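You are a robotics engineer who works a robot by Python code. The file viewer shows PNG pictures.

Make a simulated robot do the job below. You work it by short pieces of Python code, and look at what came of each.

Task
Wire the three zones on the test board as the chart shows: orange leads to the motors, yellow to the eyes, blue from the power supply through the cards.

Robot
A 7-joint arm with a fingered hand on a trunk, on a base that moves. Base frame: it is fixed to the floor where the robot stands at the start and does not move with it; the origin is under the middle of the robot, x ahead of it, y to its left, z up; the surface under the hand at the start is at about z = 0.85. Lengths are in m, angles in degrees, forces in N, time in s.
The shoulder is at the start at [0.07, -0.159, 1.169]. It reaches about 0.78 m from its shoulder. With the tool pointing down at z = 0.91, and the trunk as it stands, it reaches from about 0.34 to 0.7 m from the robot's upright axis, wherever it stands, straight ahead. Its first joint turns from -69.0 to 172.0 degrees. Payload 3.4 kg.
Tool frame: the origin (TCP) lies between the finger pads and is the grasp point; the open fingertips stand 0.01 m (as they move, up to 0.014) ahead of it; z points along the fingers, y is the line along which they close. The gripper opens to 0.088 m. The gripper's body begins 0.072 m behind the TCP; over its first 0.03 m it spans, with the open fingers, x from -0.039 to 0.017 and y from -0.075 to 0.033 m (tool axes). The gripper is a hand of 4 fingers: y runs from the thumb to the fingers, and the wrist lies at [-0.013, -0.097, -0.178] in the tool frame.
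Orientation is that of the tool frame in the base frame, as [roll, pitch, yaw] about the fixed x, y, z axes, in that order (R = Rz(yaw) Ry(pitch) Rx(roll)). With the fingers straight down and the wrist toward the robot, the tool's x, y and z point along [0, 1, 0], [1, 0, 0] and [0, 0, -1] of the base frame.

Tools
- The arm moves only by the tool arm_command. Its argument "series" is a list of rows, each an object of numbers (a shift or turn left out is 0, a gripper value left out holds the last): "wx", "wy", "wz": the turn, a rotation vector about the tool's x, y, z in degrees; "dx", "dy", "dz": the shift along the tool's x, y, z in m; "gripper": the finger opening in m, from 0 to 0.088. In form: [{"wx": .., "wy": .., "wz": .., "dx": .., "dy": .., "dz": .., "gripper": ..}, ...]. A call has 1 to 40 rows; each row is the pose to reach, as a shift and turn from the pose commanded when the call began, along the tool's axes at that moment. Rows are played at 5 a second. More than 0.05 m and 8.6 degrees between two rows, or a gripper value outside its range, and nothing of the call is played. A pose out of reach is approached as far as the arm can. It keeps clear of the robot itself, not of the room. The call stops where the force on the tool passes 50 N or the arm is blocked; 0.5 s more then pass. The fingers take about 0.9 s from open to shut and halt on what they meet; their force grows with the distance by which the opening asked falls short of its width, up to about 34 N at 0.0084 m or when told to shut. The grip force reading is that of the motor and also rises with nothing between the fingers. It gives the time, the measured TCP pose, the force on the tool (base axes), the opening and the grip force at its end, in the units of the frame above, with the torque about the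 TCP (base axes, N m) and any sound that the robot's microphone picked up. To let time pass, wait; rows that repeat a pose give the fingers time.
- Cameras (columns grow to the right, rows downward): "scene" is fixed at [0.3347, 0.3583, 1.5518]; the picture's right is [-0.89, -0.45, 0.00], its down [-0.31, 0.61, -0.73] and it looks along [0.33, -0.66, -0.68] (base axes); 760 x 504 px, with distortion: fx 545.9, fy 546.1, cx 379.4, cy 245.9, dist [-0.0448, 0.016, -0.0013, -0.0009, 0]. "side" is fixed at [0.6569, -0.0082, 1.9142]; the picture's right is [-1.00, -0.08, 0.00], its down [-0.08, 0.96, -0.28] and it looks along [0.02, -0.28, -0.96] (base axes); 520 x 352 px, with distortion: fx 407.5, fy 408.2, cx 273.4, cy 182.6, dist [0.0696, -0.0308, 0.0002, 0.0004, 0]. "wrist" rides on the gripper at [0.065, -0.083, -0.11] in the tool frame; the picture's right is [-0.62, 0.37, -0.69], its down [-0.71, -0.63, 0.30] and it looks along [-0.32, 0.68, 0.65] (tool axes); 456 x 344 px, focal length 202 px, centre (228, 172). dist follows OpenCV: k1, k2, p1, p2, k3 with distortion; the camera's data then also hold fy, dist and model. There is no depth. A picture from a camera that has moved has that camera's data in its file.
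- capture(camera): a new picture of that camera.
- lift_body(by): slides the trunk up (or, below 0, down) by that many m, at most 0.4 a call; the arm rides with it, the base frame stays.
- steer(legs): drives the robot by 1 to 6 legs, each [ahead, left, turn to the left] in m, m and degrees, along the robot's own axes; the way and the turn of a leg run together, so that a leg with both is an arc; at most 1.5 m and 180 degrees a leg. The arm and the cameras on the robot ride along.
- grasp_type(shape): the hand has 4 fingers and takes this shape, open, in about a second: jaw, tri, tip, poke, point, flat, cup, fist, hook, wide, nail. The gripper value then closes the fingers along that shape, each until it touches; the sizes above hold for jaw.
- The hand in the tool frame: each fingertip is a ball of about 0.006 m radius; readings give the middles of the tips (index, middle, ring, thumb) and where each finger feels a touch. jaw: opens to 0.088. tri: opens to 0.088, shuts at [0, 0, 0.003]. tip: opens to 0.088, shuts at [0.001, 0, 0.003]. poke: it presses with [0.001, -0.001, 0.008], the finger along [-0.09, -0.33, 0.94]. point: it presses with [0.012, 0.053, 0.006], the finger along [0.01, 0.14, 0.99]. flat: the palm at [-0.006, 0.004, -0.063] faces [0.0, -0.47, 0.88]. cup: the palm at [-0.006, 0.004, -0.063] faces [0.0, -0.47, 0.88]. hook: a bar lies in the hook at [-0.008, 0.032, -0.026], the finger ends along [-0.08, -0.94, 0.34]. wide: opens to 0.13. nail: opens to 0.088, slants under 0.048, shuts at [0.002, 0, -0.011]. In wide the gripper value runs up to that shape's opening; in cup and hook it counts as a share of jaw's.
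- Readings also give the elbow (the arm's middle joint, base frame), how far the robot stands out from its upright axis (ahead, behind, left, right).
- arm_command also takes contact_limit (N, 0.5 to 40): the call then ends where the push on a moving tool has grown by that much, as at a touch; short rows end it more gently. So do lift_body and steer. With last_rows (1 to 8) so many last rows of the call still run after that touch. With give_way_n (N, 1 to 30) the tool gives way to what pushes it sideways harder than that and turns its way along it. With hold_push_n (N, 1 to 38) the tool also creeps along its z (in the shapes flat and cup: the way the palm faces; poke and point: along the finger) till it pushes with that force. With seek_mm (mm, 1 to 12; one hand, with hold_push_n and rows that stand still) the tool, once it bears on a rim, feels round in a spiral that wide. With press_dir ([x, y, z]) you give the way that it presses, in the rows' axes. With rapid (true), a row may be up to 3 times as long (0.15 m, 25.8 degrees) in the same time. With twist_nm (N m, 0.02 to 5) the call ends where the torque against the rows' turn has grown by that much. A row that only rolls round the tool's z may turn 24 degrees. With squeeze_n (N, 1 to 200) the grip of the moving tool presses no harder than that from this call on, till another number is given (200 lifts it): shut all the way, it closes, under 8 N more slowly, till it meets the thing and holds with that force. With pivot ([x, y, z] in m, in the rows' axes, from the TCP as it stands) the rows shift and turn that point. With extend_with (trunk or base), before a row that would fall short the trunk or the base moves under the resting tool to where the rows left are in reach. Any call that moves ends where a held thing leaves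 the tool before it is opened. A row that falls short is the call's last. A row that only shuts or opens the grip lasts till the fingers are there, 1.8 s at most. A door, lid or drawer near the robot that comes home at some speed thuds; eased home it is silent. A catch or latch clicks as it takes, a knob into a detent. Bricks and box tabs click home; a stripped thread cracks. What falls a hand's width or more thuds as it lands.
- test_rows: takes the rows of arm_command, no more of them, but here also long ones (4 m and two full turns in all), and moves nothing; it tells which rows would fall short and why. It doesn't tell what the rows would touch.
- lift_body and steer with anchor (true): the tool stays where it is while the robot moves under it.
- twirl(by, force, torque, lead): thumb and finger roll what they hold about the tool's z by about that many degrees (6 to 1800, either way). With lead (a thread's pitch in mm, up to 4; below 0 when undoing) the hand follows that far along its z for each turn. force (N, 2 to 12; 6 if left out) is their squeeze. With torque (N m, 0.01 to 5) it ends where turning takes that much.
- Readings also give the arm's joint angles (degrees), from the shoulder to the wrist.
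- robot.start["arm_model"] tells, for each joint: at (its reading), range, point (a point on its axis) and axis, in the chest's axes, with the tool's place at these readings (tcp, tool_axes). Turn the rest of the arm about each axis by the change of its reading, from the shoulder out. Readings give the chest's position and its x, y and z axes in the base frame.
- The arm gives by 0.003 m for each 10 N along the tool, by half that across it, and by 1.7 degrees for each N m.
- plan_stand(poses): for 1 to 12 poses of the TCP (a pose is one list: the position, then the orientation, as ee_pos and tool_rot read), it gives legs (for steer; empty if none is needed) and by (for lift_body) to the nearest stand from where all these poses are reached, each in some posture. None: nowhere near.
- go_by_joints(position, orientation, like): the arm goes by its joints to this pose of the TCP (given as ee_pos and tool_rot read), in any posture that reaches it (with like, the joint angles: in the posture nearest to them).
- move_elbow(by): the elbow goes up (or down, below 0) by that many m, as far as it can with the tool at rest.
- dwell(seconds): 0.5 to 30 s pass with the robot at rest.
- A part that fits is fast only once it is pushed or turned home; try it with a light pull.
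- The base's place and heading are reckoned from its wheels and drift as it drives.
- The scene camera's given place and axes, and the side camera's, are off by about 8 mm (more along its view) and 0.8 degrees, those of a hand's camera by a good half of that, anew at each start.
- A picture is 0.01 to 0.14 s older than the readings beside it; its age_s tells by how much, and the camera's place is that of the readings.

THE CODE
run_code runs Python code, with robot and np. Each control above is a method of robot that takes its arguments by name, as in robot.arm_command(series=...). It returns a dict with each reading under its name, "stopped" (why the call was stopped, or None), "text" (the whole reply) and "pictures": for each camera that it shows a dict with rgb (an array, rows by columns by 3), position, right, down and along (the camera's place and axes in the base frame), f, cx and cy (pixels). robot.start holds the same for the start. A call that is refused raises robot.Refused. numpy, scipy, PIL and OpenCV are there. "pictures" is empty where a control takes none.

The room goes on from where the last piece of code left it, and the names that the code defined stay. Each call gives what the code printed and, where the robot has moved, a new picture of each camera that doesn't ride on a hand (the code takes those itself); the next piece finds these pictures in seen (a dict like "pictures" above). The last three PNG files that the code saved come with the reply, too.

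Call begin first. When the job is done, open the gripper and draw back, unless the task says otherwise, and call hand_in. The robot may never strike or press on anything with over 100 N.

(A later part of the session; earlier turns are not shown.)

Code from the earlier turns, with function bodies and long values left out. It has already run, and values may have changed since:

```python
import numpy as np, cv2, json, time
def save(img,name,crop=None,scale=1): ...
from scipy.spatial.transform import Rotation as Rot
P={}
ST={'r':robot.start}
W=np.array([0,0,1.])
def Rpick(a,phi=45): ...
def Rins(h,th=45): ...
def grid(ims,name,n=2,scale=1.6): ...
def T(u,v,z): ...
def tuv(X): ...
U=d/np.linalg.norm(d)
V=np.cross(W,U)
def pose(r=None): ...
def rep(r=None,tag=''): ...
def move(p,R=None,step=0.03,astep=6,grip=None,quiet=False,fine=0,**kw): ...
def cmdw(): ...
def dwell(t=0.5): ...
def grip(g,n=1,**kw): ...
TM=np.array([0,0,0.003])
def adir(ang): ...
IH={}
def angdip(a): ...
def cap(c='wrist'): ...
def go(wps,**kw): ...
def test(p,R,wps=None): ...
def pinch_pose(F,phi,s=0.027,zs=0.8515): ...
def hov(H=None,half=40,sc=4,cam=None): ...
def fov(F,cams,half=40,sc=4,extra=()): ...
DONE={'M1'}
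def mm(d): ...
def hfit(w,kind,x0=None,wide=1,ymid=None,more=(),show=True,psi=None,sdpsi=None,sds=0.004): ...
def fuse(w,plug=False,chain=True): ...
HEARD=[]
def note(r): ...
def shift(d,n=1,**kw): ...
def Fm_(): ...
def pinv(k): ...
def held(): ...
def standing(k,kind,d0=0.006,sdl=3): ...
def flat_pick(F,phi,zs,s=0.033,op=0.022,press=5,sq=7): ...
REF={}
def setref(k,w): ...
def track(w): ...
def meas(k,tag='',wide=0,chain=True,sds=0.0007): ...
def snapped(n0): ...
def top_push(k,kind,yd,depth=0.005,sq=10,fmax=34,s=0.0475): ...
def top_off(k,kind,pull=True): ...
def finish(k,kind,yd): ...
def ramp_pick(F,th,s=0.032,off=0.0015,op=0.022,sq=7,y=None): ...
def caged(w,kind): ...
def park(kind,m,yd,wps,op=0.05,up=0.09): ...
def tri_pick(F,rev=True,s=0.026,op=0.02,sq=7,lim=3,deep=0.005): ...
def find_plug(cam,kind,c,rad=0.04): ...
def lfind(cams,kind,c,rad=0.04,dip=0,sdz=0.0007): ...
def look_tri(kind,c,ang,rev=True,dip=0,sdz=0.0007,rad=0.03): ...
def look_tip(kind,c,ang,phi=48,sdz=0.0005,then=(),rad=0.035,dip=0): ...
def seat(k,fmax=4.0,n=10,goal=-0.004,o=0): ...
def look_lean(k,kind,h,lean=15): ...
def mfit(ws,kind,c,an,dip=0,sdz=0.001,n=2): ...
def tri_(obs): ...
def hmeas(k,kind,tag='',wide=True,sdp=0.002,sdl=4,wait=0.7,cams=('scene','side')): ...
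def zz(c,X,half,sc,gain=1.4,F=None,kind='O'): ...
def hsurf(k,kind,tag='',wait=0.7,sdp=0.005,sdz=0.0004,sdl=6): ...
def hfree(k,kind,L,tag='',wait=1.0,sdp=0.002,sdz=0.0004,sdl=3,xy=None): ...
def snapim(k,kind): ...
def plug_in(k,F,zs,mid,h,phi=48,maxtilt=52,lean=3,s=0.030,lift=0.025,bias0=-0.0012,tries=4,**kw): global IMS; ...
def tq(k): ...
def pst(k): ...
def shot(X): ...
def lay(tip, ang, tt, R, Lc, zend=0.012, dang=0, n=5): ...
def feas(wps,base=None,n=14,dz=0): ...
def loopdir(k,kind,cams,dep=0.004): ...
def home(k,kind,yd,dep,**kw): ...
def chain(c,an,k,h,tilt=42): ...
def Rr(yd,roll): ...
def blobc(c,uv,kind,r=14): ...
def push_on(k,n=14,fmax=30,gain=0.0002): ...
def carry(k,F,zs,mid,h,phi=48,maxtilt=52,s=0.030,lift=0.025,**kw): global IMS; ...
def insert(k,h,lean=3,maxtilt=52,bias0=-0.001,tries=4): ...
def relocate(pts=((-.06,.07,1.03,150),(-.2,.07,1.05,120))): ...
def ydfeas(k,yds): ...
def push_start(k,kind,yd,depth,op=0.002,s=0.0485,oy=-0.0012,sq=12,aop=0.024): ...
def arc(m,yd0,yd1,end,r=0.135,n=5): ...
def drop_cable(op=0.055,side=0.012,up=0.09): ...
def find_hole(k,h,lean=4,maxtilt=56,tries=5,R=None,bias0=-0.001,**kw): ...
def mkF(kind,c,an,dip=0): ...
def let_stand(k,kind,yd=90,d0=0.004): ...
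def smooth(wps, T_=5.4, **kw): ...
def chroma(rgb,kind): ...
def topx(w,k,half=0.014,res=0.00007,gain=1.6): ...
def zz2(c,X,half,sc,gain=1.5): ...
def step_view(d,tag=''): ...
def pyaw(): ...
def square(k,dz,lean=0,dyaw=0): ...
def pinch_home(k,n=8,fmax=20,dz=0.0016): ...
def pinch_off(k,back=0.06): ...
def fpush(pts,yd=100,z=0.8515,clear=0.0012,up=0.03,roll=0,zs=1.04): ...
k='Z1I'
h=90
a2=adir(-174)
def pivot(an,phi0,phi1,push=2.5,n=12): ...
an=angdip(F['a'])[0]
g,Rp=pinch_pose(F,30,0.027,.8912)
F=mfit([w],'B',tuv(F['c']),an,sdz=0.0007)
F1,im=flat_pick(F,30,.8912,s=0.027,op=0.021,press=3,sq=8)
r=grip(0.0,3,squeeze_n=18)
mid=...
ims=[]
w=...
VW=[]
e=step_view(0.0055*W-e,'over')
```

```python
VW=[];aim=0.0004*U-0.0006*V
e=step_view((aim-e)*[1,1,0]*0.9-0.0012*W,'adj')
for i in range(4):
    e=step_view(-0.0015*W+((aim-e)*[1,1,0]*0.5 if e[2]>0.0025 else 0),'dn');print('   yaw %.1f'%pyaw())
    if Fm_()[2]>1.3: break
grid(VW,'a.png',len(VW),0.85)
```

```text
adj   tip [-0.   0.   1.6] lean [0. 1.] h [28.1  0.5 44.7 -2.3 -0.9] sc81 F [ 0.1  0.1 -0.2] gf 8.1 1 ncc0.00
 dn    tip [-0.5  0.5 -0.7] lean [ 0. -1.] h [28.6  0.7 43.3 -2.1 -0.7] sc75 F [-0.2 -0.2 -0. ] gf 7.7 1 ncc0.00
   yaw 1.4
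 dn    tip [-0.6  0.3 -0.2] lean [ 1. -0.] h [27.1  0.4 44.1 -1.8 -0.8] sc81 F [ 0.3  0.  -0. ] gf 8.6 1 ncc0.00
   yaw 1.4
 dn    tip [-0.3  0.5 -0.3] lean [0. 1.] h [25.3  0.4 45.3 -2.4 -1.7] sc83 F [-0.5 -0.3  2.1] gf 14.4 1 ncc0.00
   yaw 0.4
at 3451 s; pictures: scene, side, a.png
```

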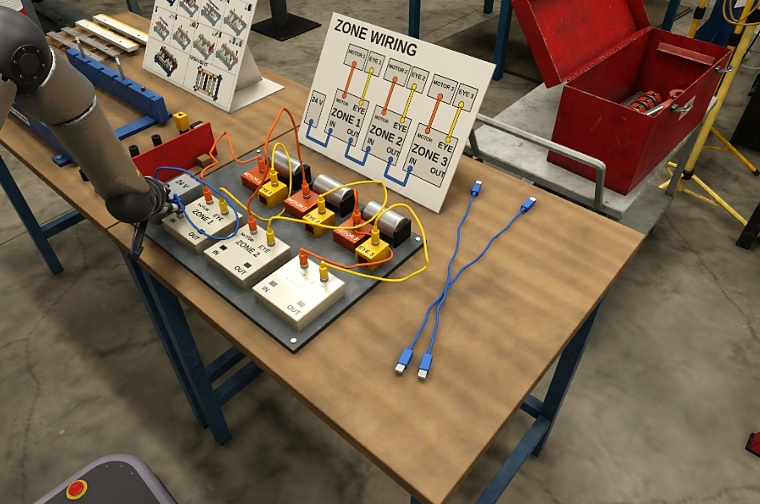

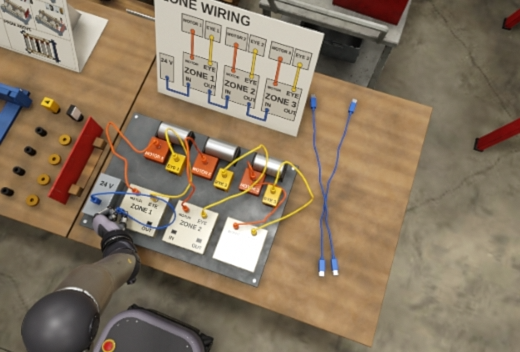

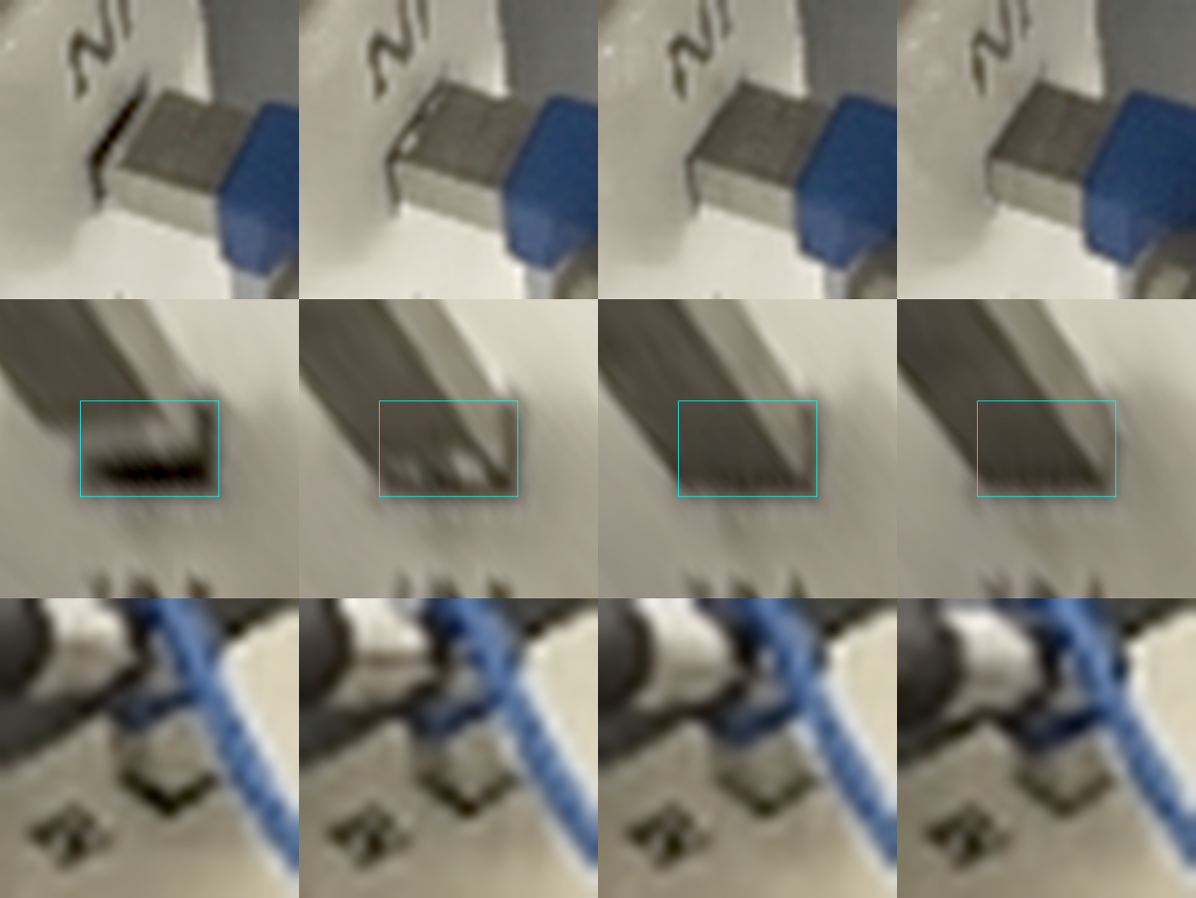

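```python
VW=[];grip(0.0,1,squeeze_n=20);IH['sdpsi']=1.0;ok=pinch_home(k,12,19);grid(VW[-5:],'a.png',len(VW[-5:]),0.85)
if ok: ims=pinch_off(k);grid(ims,'b.png',2,1.2)
print(sorted(DONE))
```

```text
push  tip [-1.7  2.8 -1.1] lean [ 1. -5.] h [24.7  0.5 38.8 -2.2 -1.2] sc79 F [-1.6 -0.2  3.3] gf 20.1 1 ncc0.00
    pin [-1.5  0.4 23.5] [[1, 9, 4], None, None, [-1, -6, 3]]
 push  tip [-2.3  3.2 -1.1] lean [ 1. -8.] h [24.7  0.4 36.1 -2.3 -0.2] sc78 F [-0.5  0.   3.8] gf 19.7 1 ncc0.00
    pin [-2.1 -0.4 23.3] [[1, 8, 3], None, None, [0, -6, 3]]
 push  tip [-3.3  4.4 -1.5] lean [  1. -12.] h [24.1  0.2 31.6 -2.2  0.4] sc72 F [-0.6 -0.3  6.7] gf 20.1 1 ncc0.00
    pin [-2.9 -0.8 22.1] [[1, 9, 4], None, None, [-2, -7, 3]]
 push  tip [-3.7  5.3 -1.5] lean [  1. -14.] h [23.9  0.2 30.5 -2.2  0.9] sc69 F [-0.2 -1.   7.5] gf 19.8 1 ncc0.00
    pin [-3.3 -0.4 21.7] [[1, 9, 4], None, None, [-3, -5, 3]]
 push  tip [-4.4  6.  -1.7] lean [  1. -17.] h [23.4 -0.2 27.5 -2.2  0.8] sc64 F [-0.7 -0.3 10.8] gf 19.1 1 ncc0.00
    pin [-3.9 -0.9 20.7] [[0, 11, 4], None, None, [-3, -5, 3]]
 push  tip [-4.3  6.  -1.6] lean [  1. -17.] h [22.9 -0.3 27.7 -2.2  0.7] sc60 F [-1.7 -0.7 12.2] gf 19.2 1 ncc0.00
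    pin [-3.9 -0.6 20.3] [[0, 10, 4], None, None, [-2, -5, 2]]
 push  tip [-4.8  6.9 -1.9] lean [  1. -18.] h [22.5 -0.6 26.  -2.2  1.3] sc54 F [-0.9 -0.3 13.7] gf 19.9 1 ncc0.00
    pin [-4.4 -0.4 19.4] [[0, 10, 4], None, None, [-4, -5, 2]]
 push  tip [-5.1  7.2 -1.8] lean [  1. -20.] h [22.1 -0.8 23.9 -2.1  1.1] sc49 F [ 0.6 -1.1 15.6] gf 20.0 1 ncc0.00
    pin [-4.7 -0.7 18.8] [[0, 10, 4], None, None, [-5, -5, 2]]
 push  tip [-5.5  7.8 -1.9] lean [  1. -22.] h [21.8 -1.5 22.5 -2.1  1.8] sc43 F [-0.6 -1.1 17. ] gf 19.6 1 ncc0.00
    pin [-5.  -0.4 18.3] [[1, 10, 4], None, None, [-5, -4, 3]]
 push  tip [-5.6  8.1 -1.8] lean [  2. -23.] h [21.3 -1.9 21.3 -2.   1.7] sc42 F [-0.6 -1.3 17.9] gf 20.3 1 ncc0.00
    pin [-5.  -0.5 17.7] [[0, 10, 4], None, None, [-7, -4, 2]]
 push  tip [-5.3  7.9 -1.7] lean [  2. -25.] h [20.2 -2.  19.5 -1.9  1.6] sc38 F [ 1.4 -2.  19.2] gf 20.3 1 ncc0.00
    pin [-4.7 -0.8 16.5] [[1, 10, 4], None, None, [-7, -4, 3]]
['E1', 'E2', 'E3', 'M1', 'M2', 'M3', 'PS', 'Z1E', 'Z1M', 'Z2E', 'Z2M', 'Z3E', 'Z3M']
at 3463 s; pictures: scene, side, a.png
```

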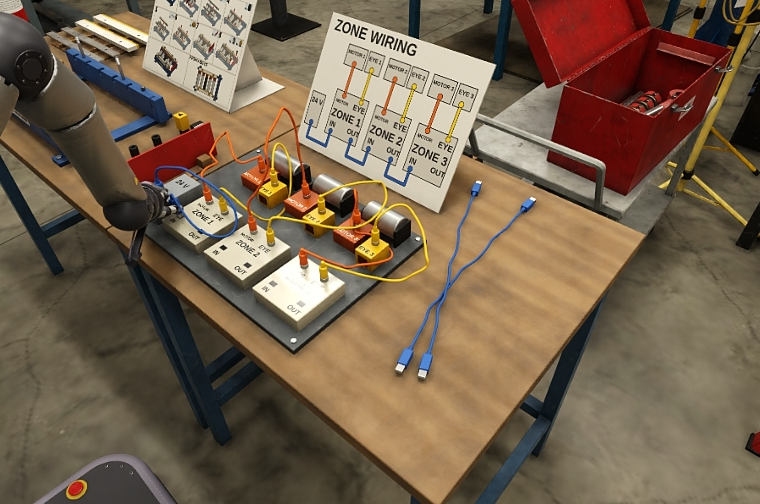

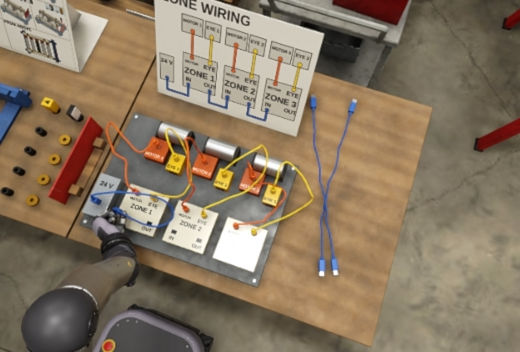

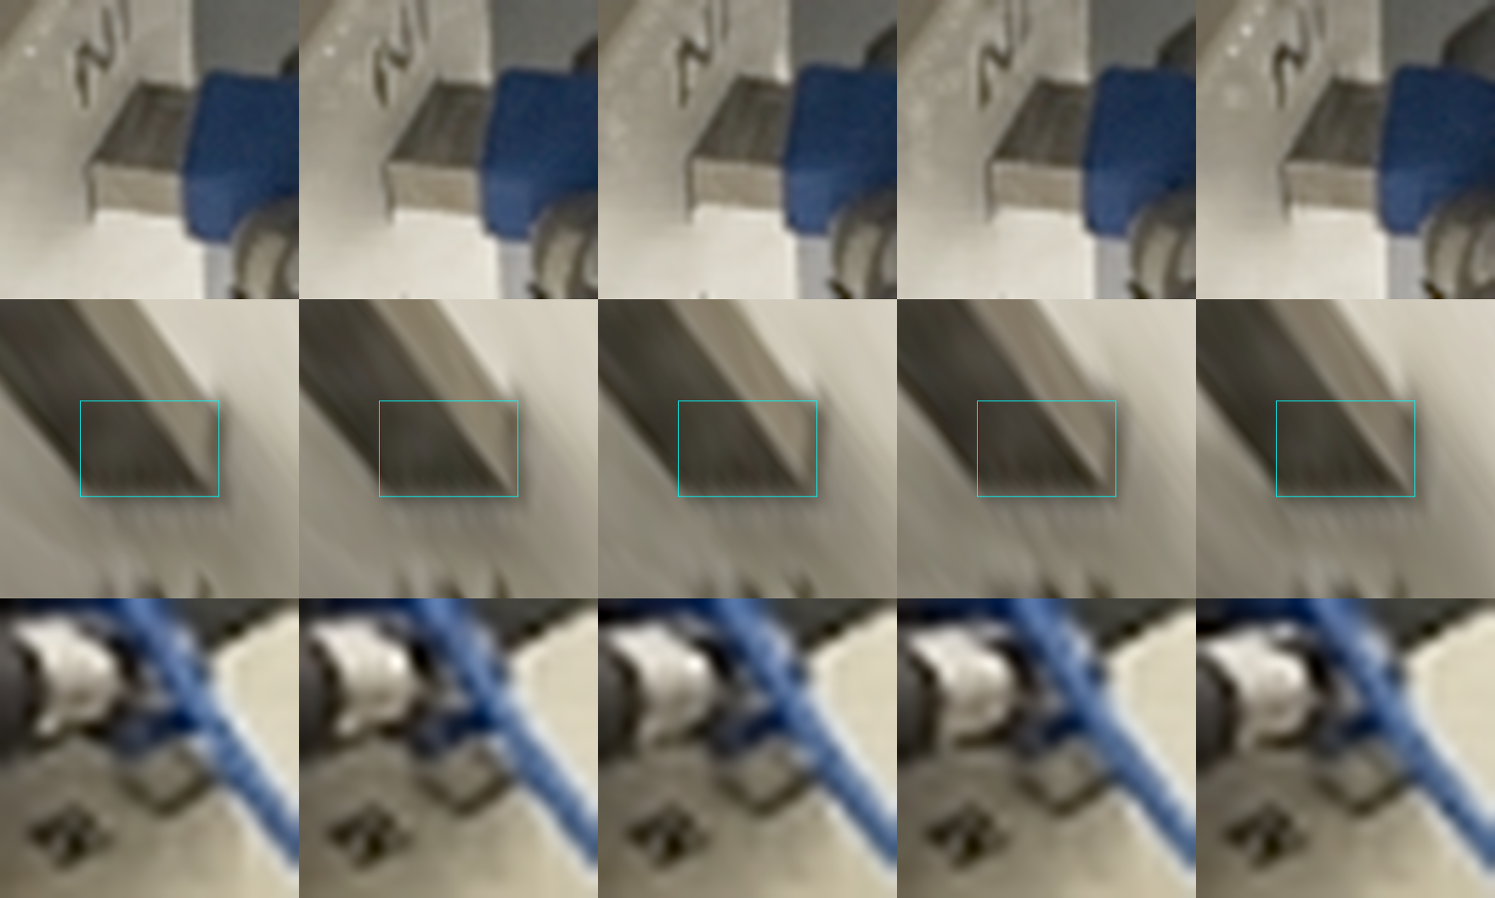

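```python
VW=[];IH['sdpsi']=4
for i in range(6):
    f=Fm_()[2];pv=pinv(k)*[1,1,0];L=np.linalg.norm(pv)
    d=np.clip((f-3)*0.0004,-0.0008,0.003)*W-pv*min(0.7,0.0015/max(L,1e-6))*(1 if f<12 else 0.5)
    IH['h'][2]=0.5*IH['h'][2]+0.5*42;e=step_view(d,'ease');print('    pin',mm(pinv(k)),[None if t is None else [round(x*1e3) for x in t] for t in ST['r'].get('touch',[])])
    if not held() or (L<0.001 and abs(f-3)<1.5): break
grid(VW[-5:],'a.png',len(VW[-5:]),0.85);save(hov(half=50,sc=6),'b.png')
```

```text
ease  tip [-5.   6.6 -1.5] lean [ -1. -20.] h [20.5 -2.4 24.  -4.1  1.3] sc44 F [ 0.3 -1.8 13.1] gf 20.2 1 ncc0.00
    pin [-5.3 -0.7 17.6] [[0, 10, 4], None, None, [-7, -4, 2]]
 ease  tip [-4.6  5.6 -1.4] lean [ -1. -16.] h [20.8 -2.3 28.1 -4.   0.7] sc44 F [-1.5 -1.8  9.8] gf 19.3 1 ncc0.00
    pin [-4.9 -0.3 18.6] [[0, 10, 4], None, None, [-6, -4, 1]]
 ease  tip [-3.8  4.5 -1.2] lean [ -1. -13.] h [20.8 -1.7 31.5 -3.7 -1. ] sc50 F [-2.8 -0.9  5.7] gf 19.8 1 ncc0.00
    pin [-4.  -0.1 19. ] [[2, 10, 5], None, None, [-5, -3, 2]]
 ease  tip [-3.   3.6 -1. ] lean [ -0. -10.] h [20.6 -1.2 34.3 -3.5 -1.9] sc56 F [-3.5 -0.1  3.8] gf 20.3 1 ncc0.00
    pin [-3.1  0.1 19.3] [[1, 11, 4], None, None, [-4, -4, 2]]
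 ease  tip [-2.1  2.5 -0.9] lean [ 1. -9.] h [20.9 -0.8 35.1 -2.1 -2.3] sc59 F [-4.7 -0.3  4.2] gf 19.6 1 ncc0.00
    pin [-1.8 -0.8 19.7] [[1, 11, 4], None, None, [-4, -2, 2]]
 ease  tip [-2.   2.3 -0.8] lean [ 2. -9.] h [20.7 -0.5 35.3 -1.4 -2.3] sc58 F [-5.  -1.4  5.4] gf 20.0 1 ncc0.00
    pin [-1.4 -0.9 19.6] [[2, 11, 4], None, None, [-4, -3, 2]]
at 3469 s; pictures: scene, side, a.png, b.png
```

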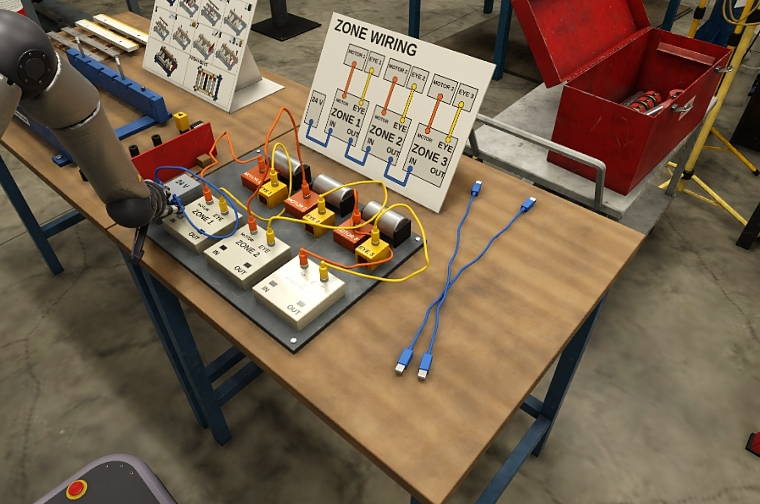

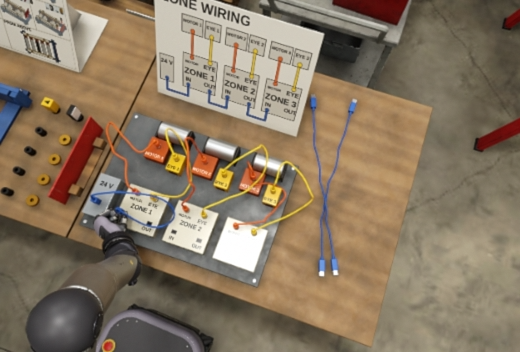

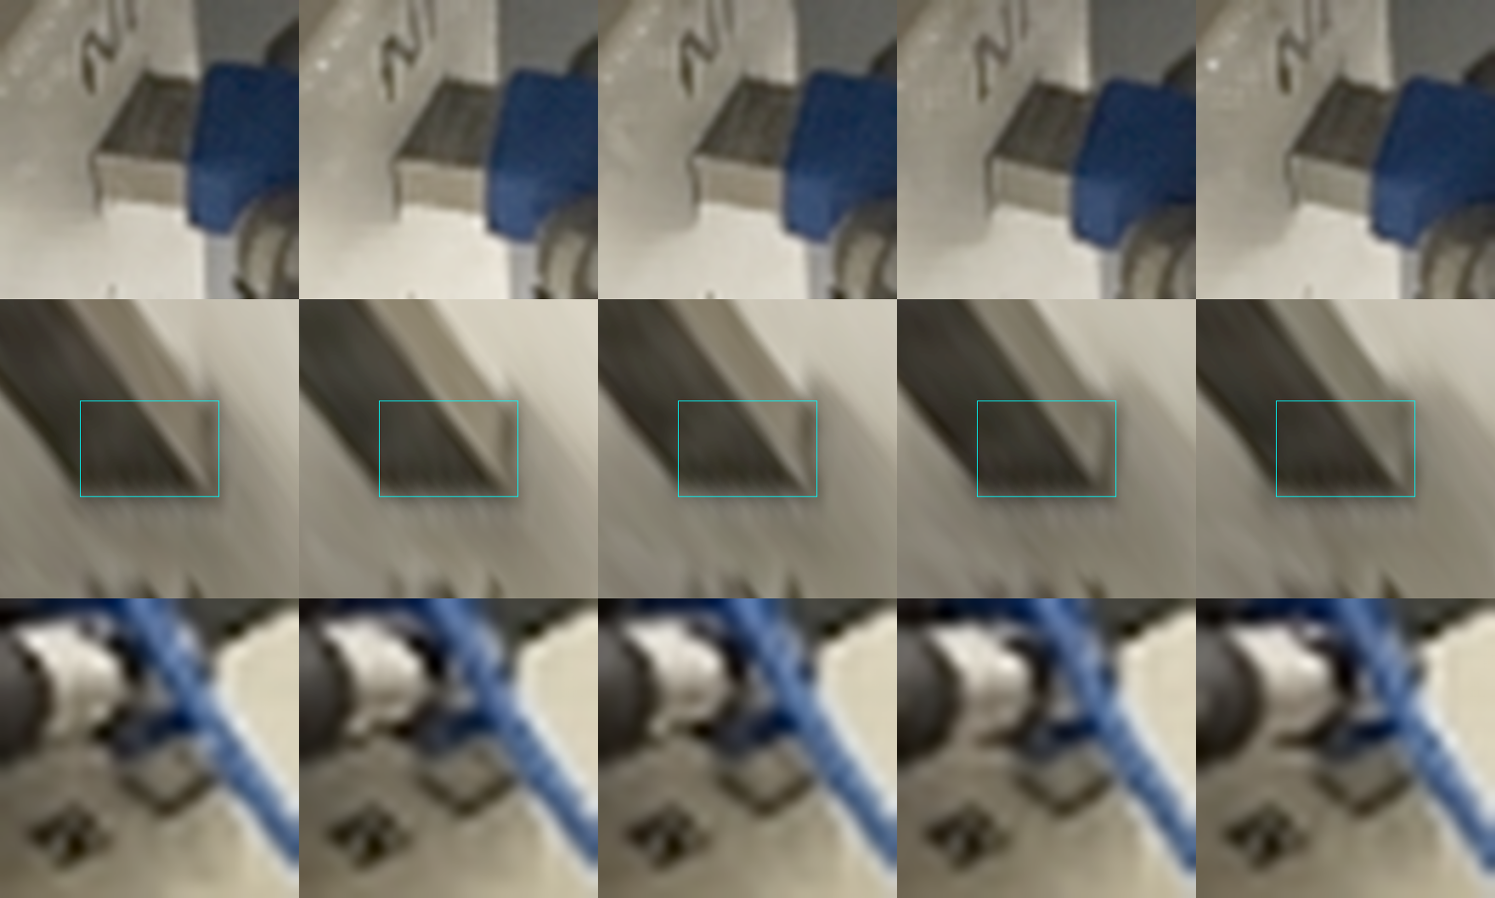

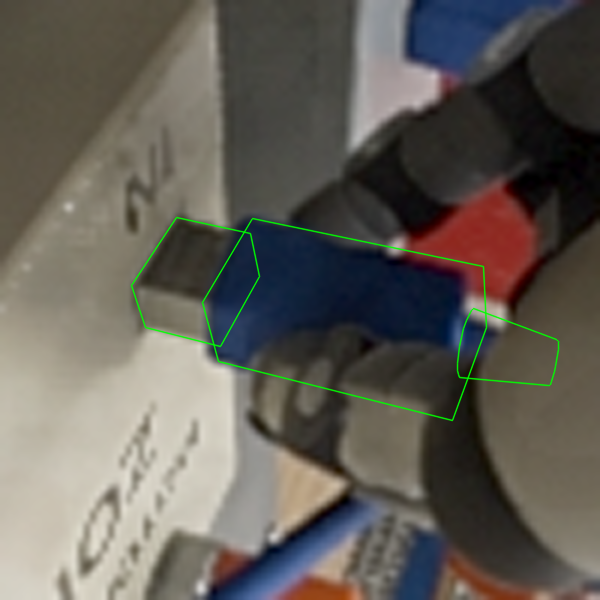

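```python
VW=[];r=grip(0.0,3,squeeze_n=8);e=step_view(0*W,'sq8');print('    pin',mm(pinv(k)),ST['r']['fingertips'][0],ST['r']['fingertips'][3])
for i in range(5):
    f=Fm_()[2];pv=pinv(k)*[1,1,0]-0.0004*U;L=np.linalg.norm(pv)
    d=np.clip((f-4.5)*0.0004,-0.001,0.002)*W-pv*min(0.7,0.0012/max(L,1e-6))
    IH['h'][2]=0.5*IH['h'][2]+0.5*42;e=step_view(d,'seat');print('    pin',mm(pinv(k)),[None if t is None else [round(x*1e3) for x in t] for t in ST['r'].get('touch',[])])
    if not held() or e[2]<-0.004: break
grid(VW[-5:],'a.png',len(VW[-5:]),0.85);save(hov(half=50,sc=6),'b.png')
```

```text
sq8   tip [ 1.4 -1.7 -2.8] lean [1. 2.] h [21.9 -0.4 45.7 -2.  -3.8] sc53 F [-2.9 -1.5  3.1] gf 7.5 1 ncc0.00
    pin [ 1.6 -1.1 19.1] [-0.0003, 0.0136, 0.005] [-0.0025, -0.0097, 0.0033]
 seat  tip [ 1.4 -1.3 -3. ] lean [0. 2.] h [21.9 -0.5 45.8 -2.2 -4.4] sc54 F [-1.8 -1.2  3.9] gf 7.8 1 ncc0.00
    pin [ 1.5 -0.7 18.9] [[0, 10, 4], None, None, [-3, -5, 3]]
 seat  tip [ 1.4 -1.6 -3. ] lean [1. 3.] h [21.9 -0.4 46.8 -2.  -4.3] sc53 F [-1.5 -2.1  4. ] gf 7.8 1 ncc0.00
    pin [ 1.6 -0.6 18.9] [[1, 9, 4], None, None, [-2, -6, 3]]
 seat  tip [ 2.1 -2.9 -3.2] lean [-0.  7.] h [22.1 -0.2 51.2 -2.7 -4.6] sc53 F [-0.7 -2.8  4.1] gf 7.7 1 ncc0.00
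    pin [ 1.9 -0.2 18.7] [[0, 9, 3], None, None, [-2, -7, 3]]
 seat  tip [ 1.4 -2.3 -3.2] lean [-1.  6.] h [22.  -0.7 49.9 -3.  -4.4] sc60 F [ 1.6 -3.7  5.7] gf 8.3 1 ncc0.00
    pin [ 1.1 -0.1 18.6] [[0, 8, 4], None, None, [-2, -6, 3]]
 seat  tip [ 1.2 -2.2 -3.1] lean [-0.  5.] h [22.  -0.8 49.5 -2.7 -4.4] sc65 F [ 1.6 -3.6  5.8] gf 8.3 1 ncc0.00
    pin [ 1.  -0.1 18.7] [[0, 9, 4], None, None, [-3, -6, 3]]
at 3475 s; pictures: scene, side, a.png, b.png
```

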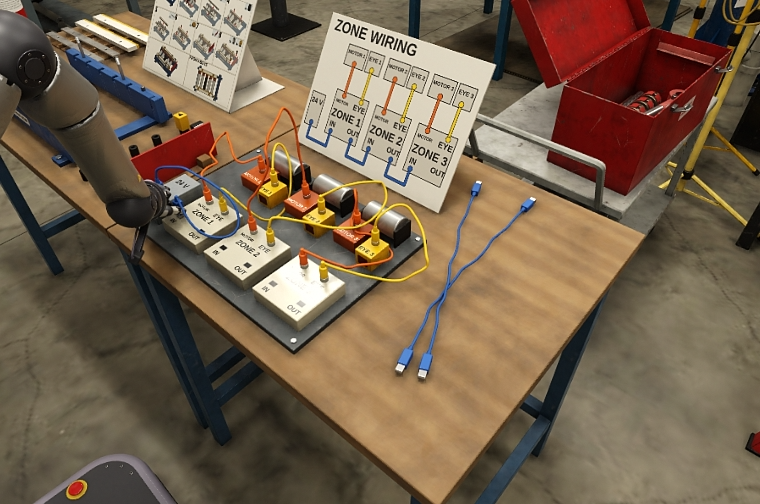

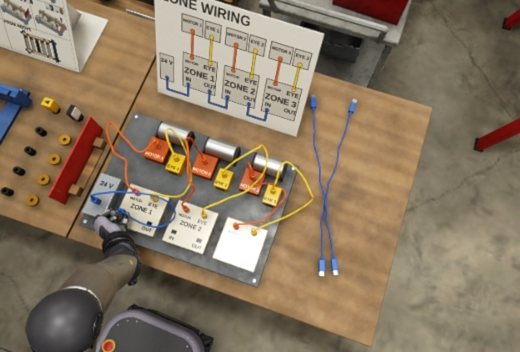

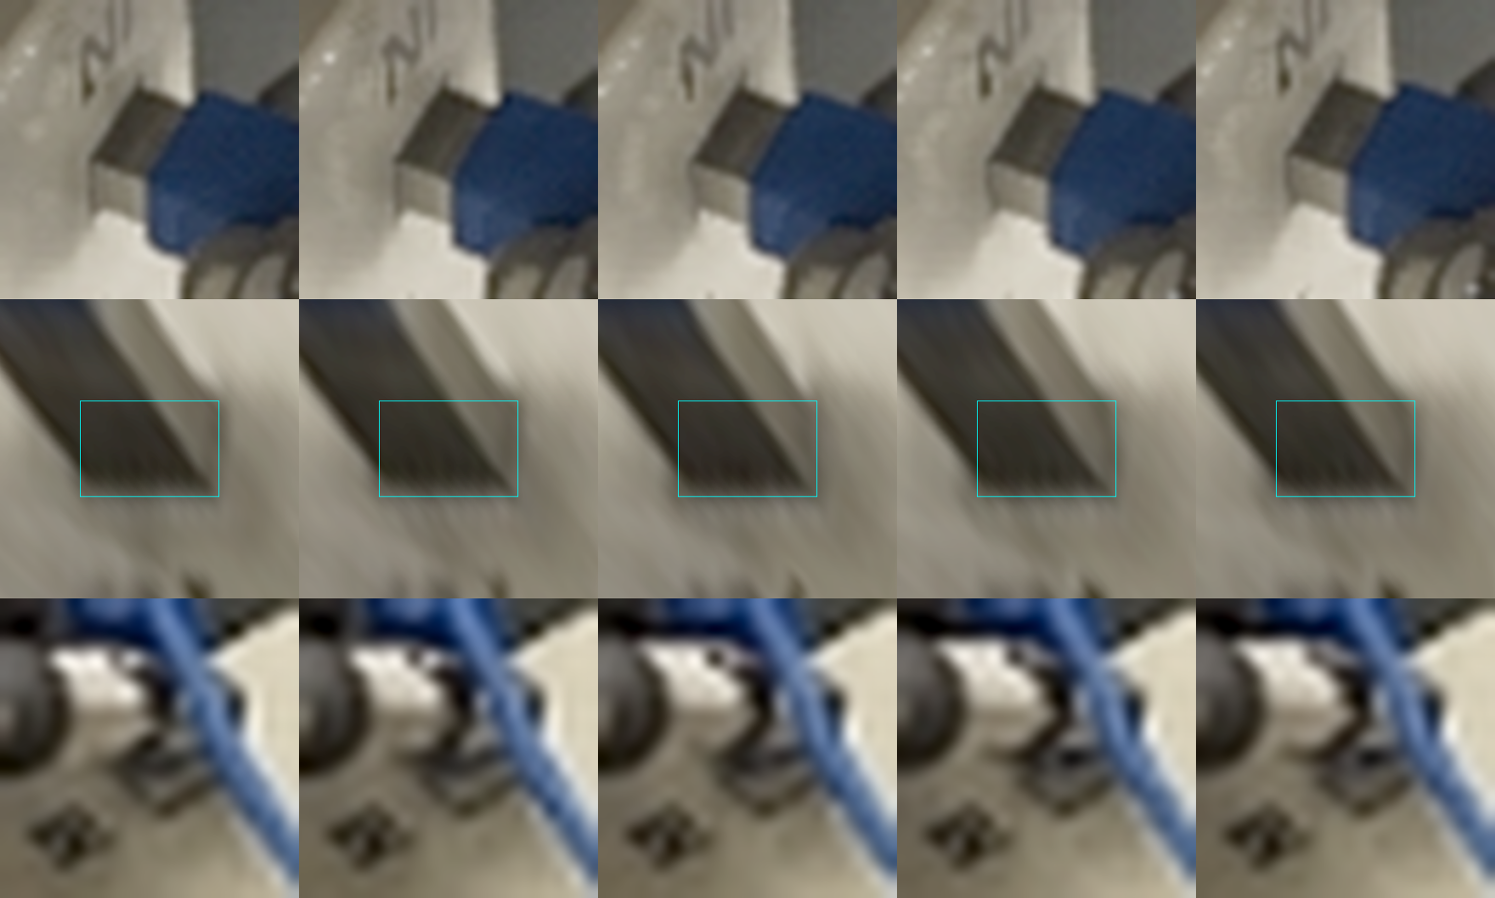

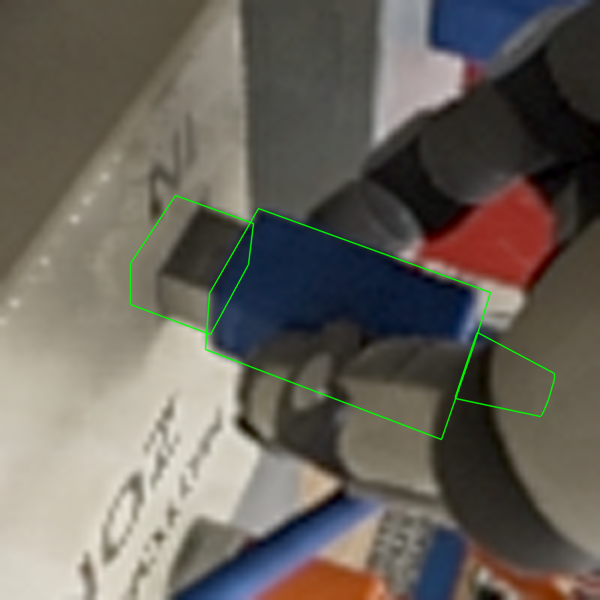

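```python
VW=[]
for i in range(3):
    f=Fm_();shift(np.clip(f[0]*0.0003,-.001,.001)*U+np.clip(f[1]*0.0004,-.001,.001)*V+np.clip((f[2]-1.5)*0.0003,0,.001)*W);note(dwell(0.5));print(np.round(Fm_(),1))
e=step_view(0*W,'eased');p_e=pose()[0]
note(grip(0.020,3));shift(0.004*W,2);note(dwell(0.5));rep();F,w=standing(k,'B',0.0045,2);a=zz(w,P[k]+0.02*W,50,6,1.6,F=F,kind='B')
tt=np.array(w['tips']);print('mid of tips',mm(w['tool'][0]+w['tool'][1]@((tt[0]+tt[3])/2)-P[k]),w['ks'],mm(pose()[0]-p_e));save(a,'a.png')
```

```text
[ 0.1 -1.5  4.4]
[-0.2 -1.9  2.8]
[-0.1 -2.3 -0. ]
 eased tip [ 1.6 -3.5 -2.7] lean [0. 6.] h [23.1 -0.5 50.1 -2.  -4.1] sc71 F [-0.3 -2.2 -0.5] gf 5.8 1 ncc0.00
 t 3480.7 uvz [-0.3648  0.0445  0.9156] Fuvw [ 0.2  0.  -0.2] w 0.0234 gf 0.0 q [129  -9  16 115 -40  42 -52]   {'mean force': [-0.3, 0.22, -0.52]}
Z1I tip [ 0.   0.  -3.4] top leans (u,v) [1.2 0.9] sc 109 sg [0.2 0.3 0.4 1.1 1.5 2.2]
mid of tips [ 2.7 -0.5 23.9] ['Z1O'] [-0.2  0.2  3.1]
at 3481 s; pictures: scene, side, a.png
```

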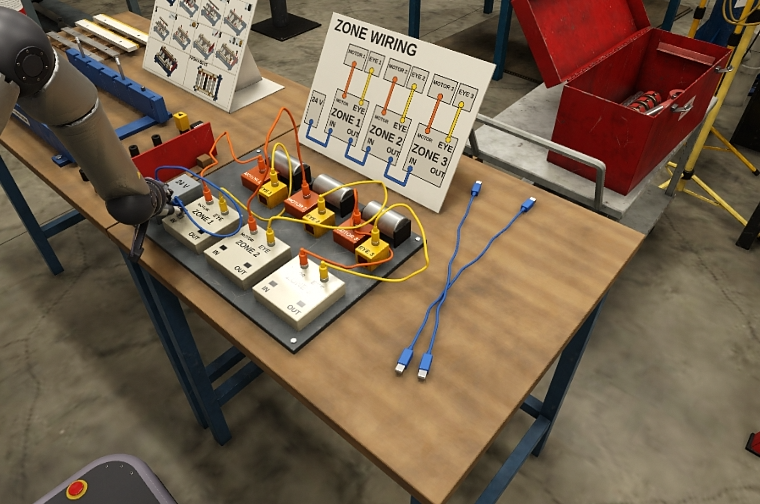

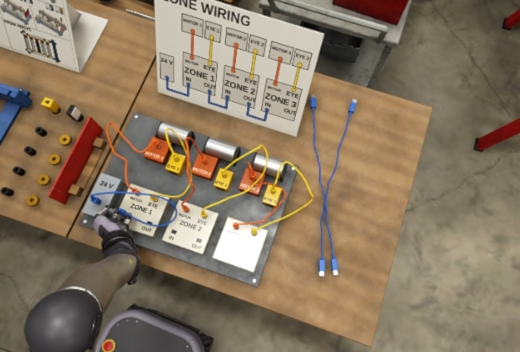

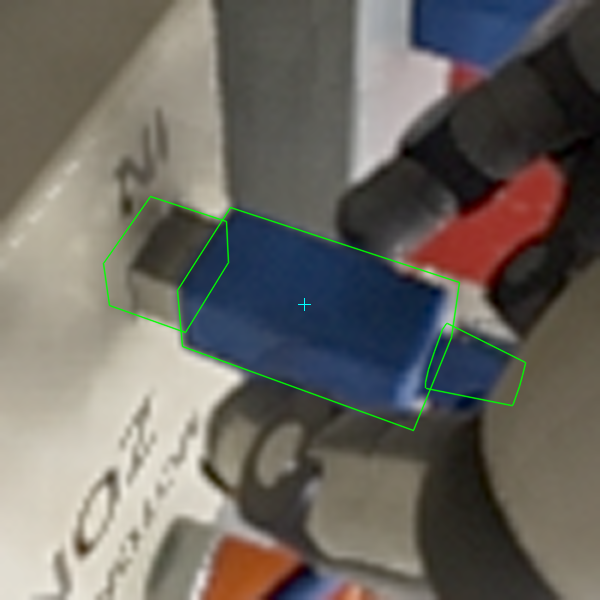

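```python
def regrip(k,depth,s=0.027,preroll=4,dv=-0.0005):
    w=fuse(cap(),chain=False);p,R=cmdw();X=w['tool'][0]+w['tool'][1]@TM;d=P[k]+(s-depth)*W+dv*V-X
    R1=Rot.from_rotvec(V*np.radians(preroll)).as_matrix()@R;go([(p+R@TM+d-R1@TM,R1)],quiet=True,step=0.003,astep=2);note(dwell(0.5))
    note(grip(0.0,3,squeeze_n=6));note(dwell(0.5))
    for i in range(4):
        f=Fm_();t=ST['r'].get('touch');print('  F',np.round(f,1),[None if x is None else [round(y*1e3,1) for y in x] for x in t or []])
        if np.abs(f[:2]).max()<0.8: break
        shift(np.clip(f[0]*0.0004,-.001,.001)*U+np.clip(f[1]*0.0004,-.001,.001)*V);note(dwell(0.5))
    p,R=pose();a=R.T@-W;IH['h']=np.array([s,0,np.degrees(np.arctan2(a[0],a[2])),np.degrees(np.arcsin(a[1])),0,0]);IH['psi0']=IH['h'][3];IH['sdpsi']=1.5
regrip(k,0.0034);VW=[];e=step_view(0*W,'regr');print(mm(pinv(k)),ST['r']['fingertips'][0],ST['r']['fingertips'][3]);save(hov(half=50,sc=6),'b.png')
```

```text
F [0.2 0.3 0.7] [[-0.2, 8.5, 2.2], None, None, [-0.1, -6.8, 2.9]]
 regr  tip [-0.1 -0.4 -3.1] lean [-0. -0.] h [26.9  0.6 43.9 -6.3 -2.3] sc75 F [0.7 0.4 0.5] gf 6.1 1 ncc0.00
[-0.1 -0.6 23.7] [0.0, 0.0122, 0.003] [-0.0008, -0.0113, 0.0012]
at 3485 s; pictures: scene, side, b.png
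```

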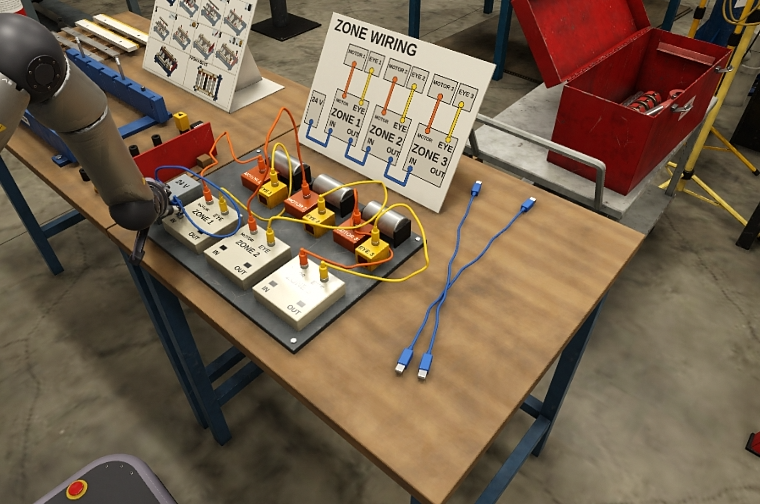

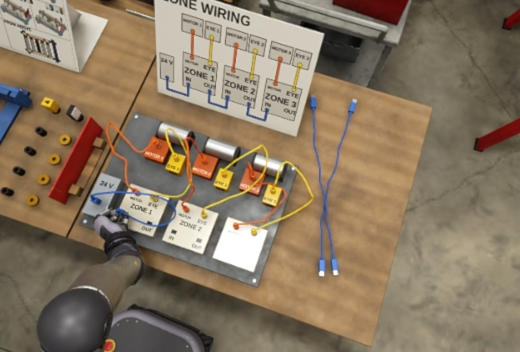

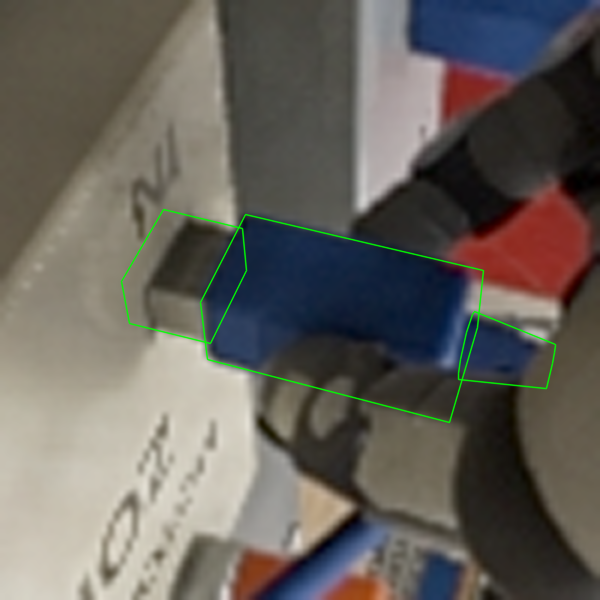

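```python
def pinch_home(k,n=8,fmax=20,dz=0.0016,pv0=None):
    n0=len(HEARD);s0=IH['h'][0];pv0=pinv(k)*[1,1,0] if pv0 is None else pv0;sq=0;z=[]
    for i in range(n):
        f=Fm_();pv=pinv(k)*[1,1,0]-pv0;want=float(np.clip(round(f[2]*1.1+6),8,24))
        if want>sq+1.5: sq=want;grip(0.0,1,squeeze_n=sq)
        lat=np.clip(-0.45*(pv@U),-0.0008,0.0008)*U+np.clip(np.sign(f[1])*max(abs(f[1])-1,0)*0.0002-0.35*(pv@V),-0.0008,0.0008)*V
        e=step_view(lat-dz*W,'push');print('    pin',mm(pinv(k)),[None if t is None else [round(x*1e3) for x in t] for t in ST['r'].get('touch',[])]);z.append(e[2])
        if snapped(n0): DONE.add(k);print('SNAP');return True
        if not held() or Fm_()[2]>fmax or s0-IH['h'][0]>0.005 or abs(IH['h'][1])>0.0035: return False
        if Fm_()[2]>6.5 and e[2]>-0.0025: print('stuck at the mouth');return False
    return False
VW=[];ok=pinch_home(k,12,20);grid(VW[-5:],'a.png',len(VW[-5:]),0.85)
if ok: ims=pinch_off(k);grid(ims,'b.png',2,1.2)
print(sorted(DONE))
```

```text
push  tip [-0.7  0.9 -3.2] lean [-0. -4.] h [26.4  0.4 40.2 -6.4 -2.5] sc71 F [ 0.1 -0.   2.9] gf 7.9 1 ncc0.00
    pin [-0.7 -1.  23.1] [[0, 9, 3], None, None, [-1, -6, 3]]
 push  tip [-0.8  1.3 -3.6] lean [-0. -5.] h [26.   0.2 39.7 -6.5 -1.7] sc69 F [-0.6 -0.4  4.6] gf 8.1 1 ncc0.00
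    pin [-0.8 -0.8 22.4] [[0, 9, 3], None, None, [-2, -6, 3]]
 push  tip [-0.7  0.5 -3.9] lean [-0. -5.] h [25.5  0.4 40.  -6.6 -0.8] sc63 F [-0.6 -0.8  7.1] gf 10.7 1 ncc0.00
    pin [-0.7 -1.5 21.5] [[0, 10, 3], None, None, [-1, -7, 3]]
 push  tip [-1.4  2.  -4.2] lean [-0. -7.] h [25.4  0.4 38.1 -6.7 -1.4] sc63 F [-0.2 -1.8  8.7] gf 14.4 1 ncc0.00
    pin [-1.4 -0.9 21. ] [[0, 8, 3], None, None, [-1, -6, 4]]
 push  tip [-1.2  1.4 -4.3] lean [ 0. -6.] h [23.8  0.  38.4 -6.4 -1.8] sc53 F [-0.2 -2.4  6.4] gf 16.2 1 ncc0.00
    pin [-1.1 -1.1 19.4] [[0, 11, 4], None, None, [-3, -4, 3]]
 push  tip [-1.5  2.6 -4.6] lean [ 0. -8.] h [23.3 -0.3 36.6 -6.7 -1.6] sc46 F [-0.7 -1.7 10.6] gf 15.9 1 ncc0.00
    pin [-1.4 -0.7 18.4] [[-1, 10, 3], None, None, [-3, -5, 2]]
 push  tip [-1.3  2.3 -4.8] lean [ 0. -7.] h [22.8 -0.5 37.9 -6.5 -1.8] sc44 F [-1.  -1.9 11.1] gf 18.0 1 ncc0.00
    pin [-1.2 -0.5 17.9] [[-1, 10, 3], None, None, [-4, -4, 2]]
 push  tip [-1.2  1.9 -4.7] lean [ 1. -9.] h [22.3 -0.4 36.2 -6.3 -1.5] sc38 F [-1.3 -1.1 14. ] gf 18.1 1 ncc0.00
    pin [-1.  -1.4 17.3] [[0, 10, 3], None, None, [-3, -4, 2]]
 push  tip [-1.1  2.1 -5. ] lean [  1. -10.] h [21.7 -0.2 34.6 -6.2 -1.1] sc29 F [-0.9 -1.4 15. ] gf 20.9 1 ncc0.00
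    pin [-0.8 -1.8 16.4] [[0, 10, 3], None, None, [-4, -5, 2]]
['E1', 'E2', 'E3', 'M1', 'M2', 'M3', 'PS', 'Z1E', 'Z1M', 'Z2E', 'Z2M', 'Z3E', 'Z3M']
at 3497 s; pictures: scene, side, a.png
```

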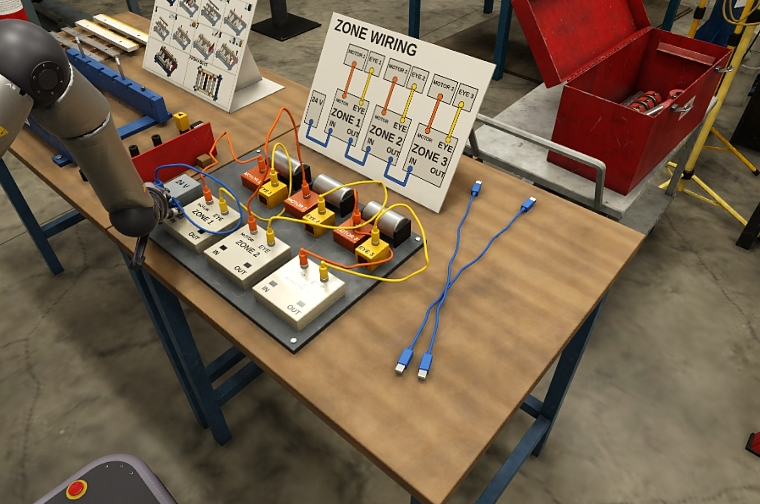

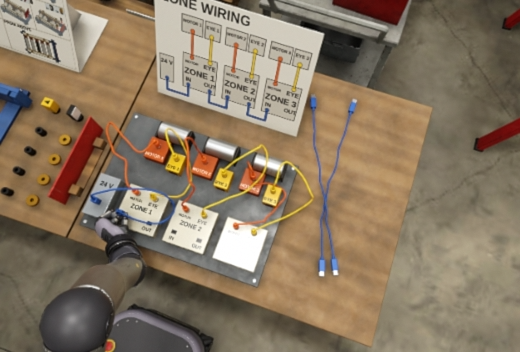

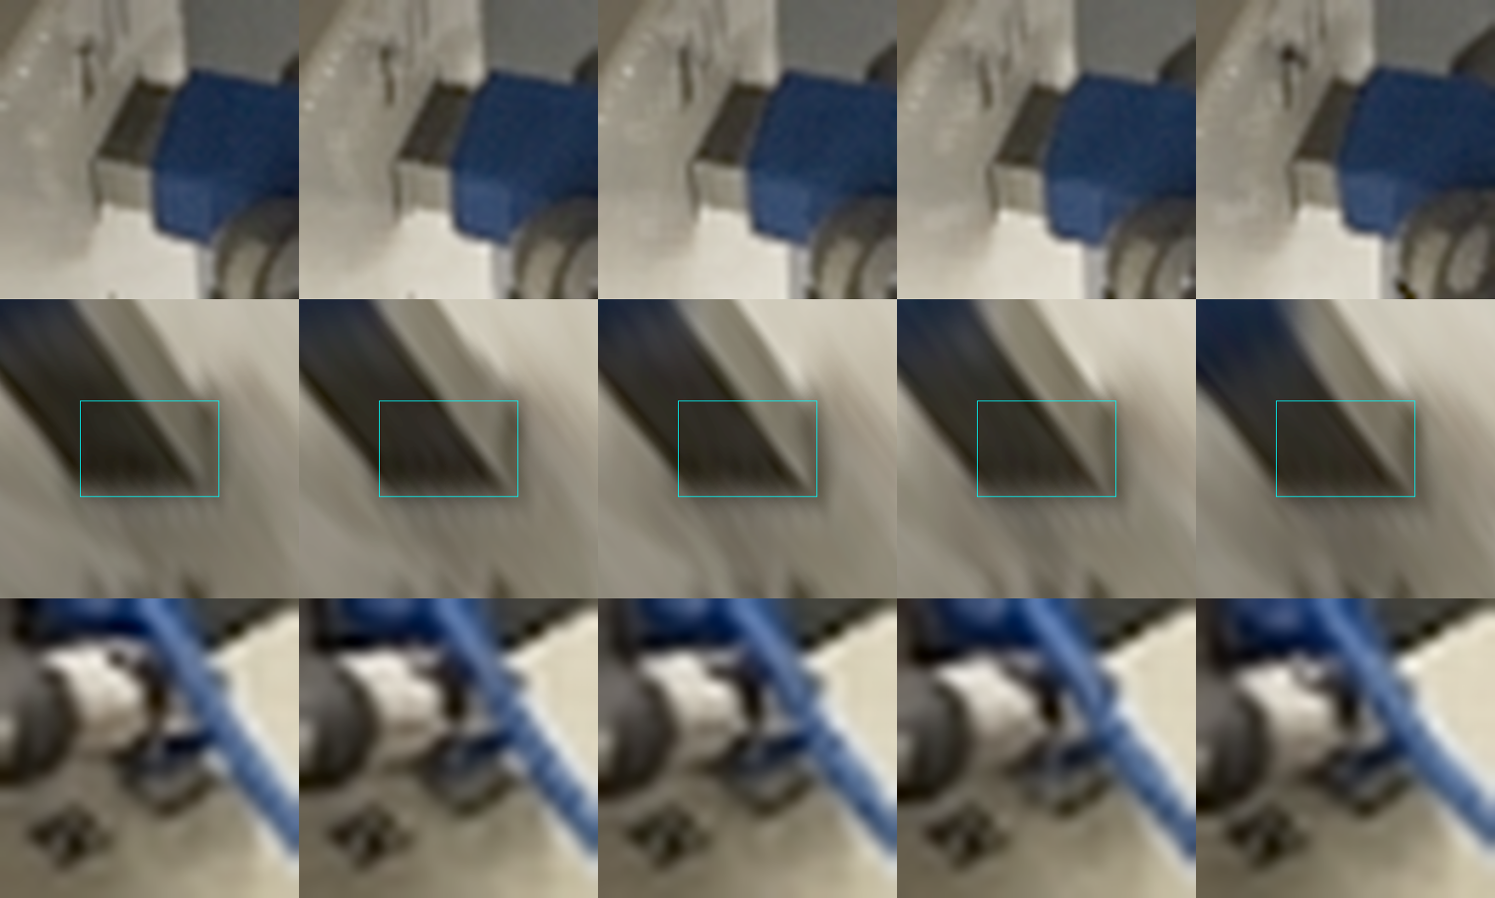

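```python
VW=[];n0=len(HEARD);grip(0.0,1,squeeze_n=25);ok=False
for i,d in enumerate([0.001*U,0.0008*U-0.0008*W,0.0004*U-0.0014*W,-0.0014*W,-0.0014*W]):
    e=step_view(d,'push');print('    pin',mm(pinv(k)),[None if t is None else [round(x*1e3) for x in t] for t in ST['r'].get('touch',[])])
    if snapped(n0): DONE.add(k);ok=True;break
    if Fm_()[2]>22 or not held(): break
grid(VW[-5:],'a.png',len(VW[-5:]),0.85)
if ok: ims=pinch_off(k);grid(ims,'b.png',2,1.2)
print(sorted(DONE))
```

```text
push  tip [-1.4  2.6 -4.9] lean [  1. -12.] h [21.7 -0.2 32.4 -6.3 -0.8] sc30 F [-1.9 -1.5 14.2] gf 25.0 1 ncc0.00
    pin [-1.1 -2.1 16.3] [[1, 11, 3], None, None, [-4, -4, 1]]
 push  tip [-1.1  2.6 -4.9] lean [  1. -12.] h [21.   0.1 32.2 -6.1 -0.7] sc26 F [-2.7 -2.1 15.2] gf 25.1 1 ncc0.00
    pin [-0.7 -2.  15.6] [[0, 11, 3], None, None, [-4, -3, 2]]
 push  tip [-1.3  2.8 -4.9] lean [  1. -14.] h [20.6 -0.3 30.9 -6.2  0.8] sc22 F [-3.9 -1.9 16.2] gf 25.1 1 ncc0.00
    pin [-1.  -2.2 15. ] [[0, 12, 3], None, None, [-5, -3, 1]]
   HEARD snap
 push  tip [-1.7  1.2 -8.9] lean [ 1. -9.] h [20.6 -0.7 35.8 -6.5  4.6] sc31 F [-2.7 -1.8 13.4] gf 24.7 1 ncc0.00
    pin [-1.5 -2.  11.5] [[0, 11, 4], None, None, [-4, -2, 2]]
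   pull [-3.8 -0.5 -2.4] z 17.0 True
['E1', 'E2', 'E3', 'M1', 'M2', 'M3', 'PS', 'Z1E', 'Z1I', 'Z1M', 'Z2E', 'Z2M', 'Z3E', 'Z3M']
at 3517 s; pictures: scene, side, a.png, b.png
```

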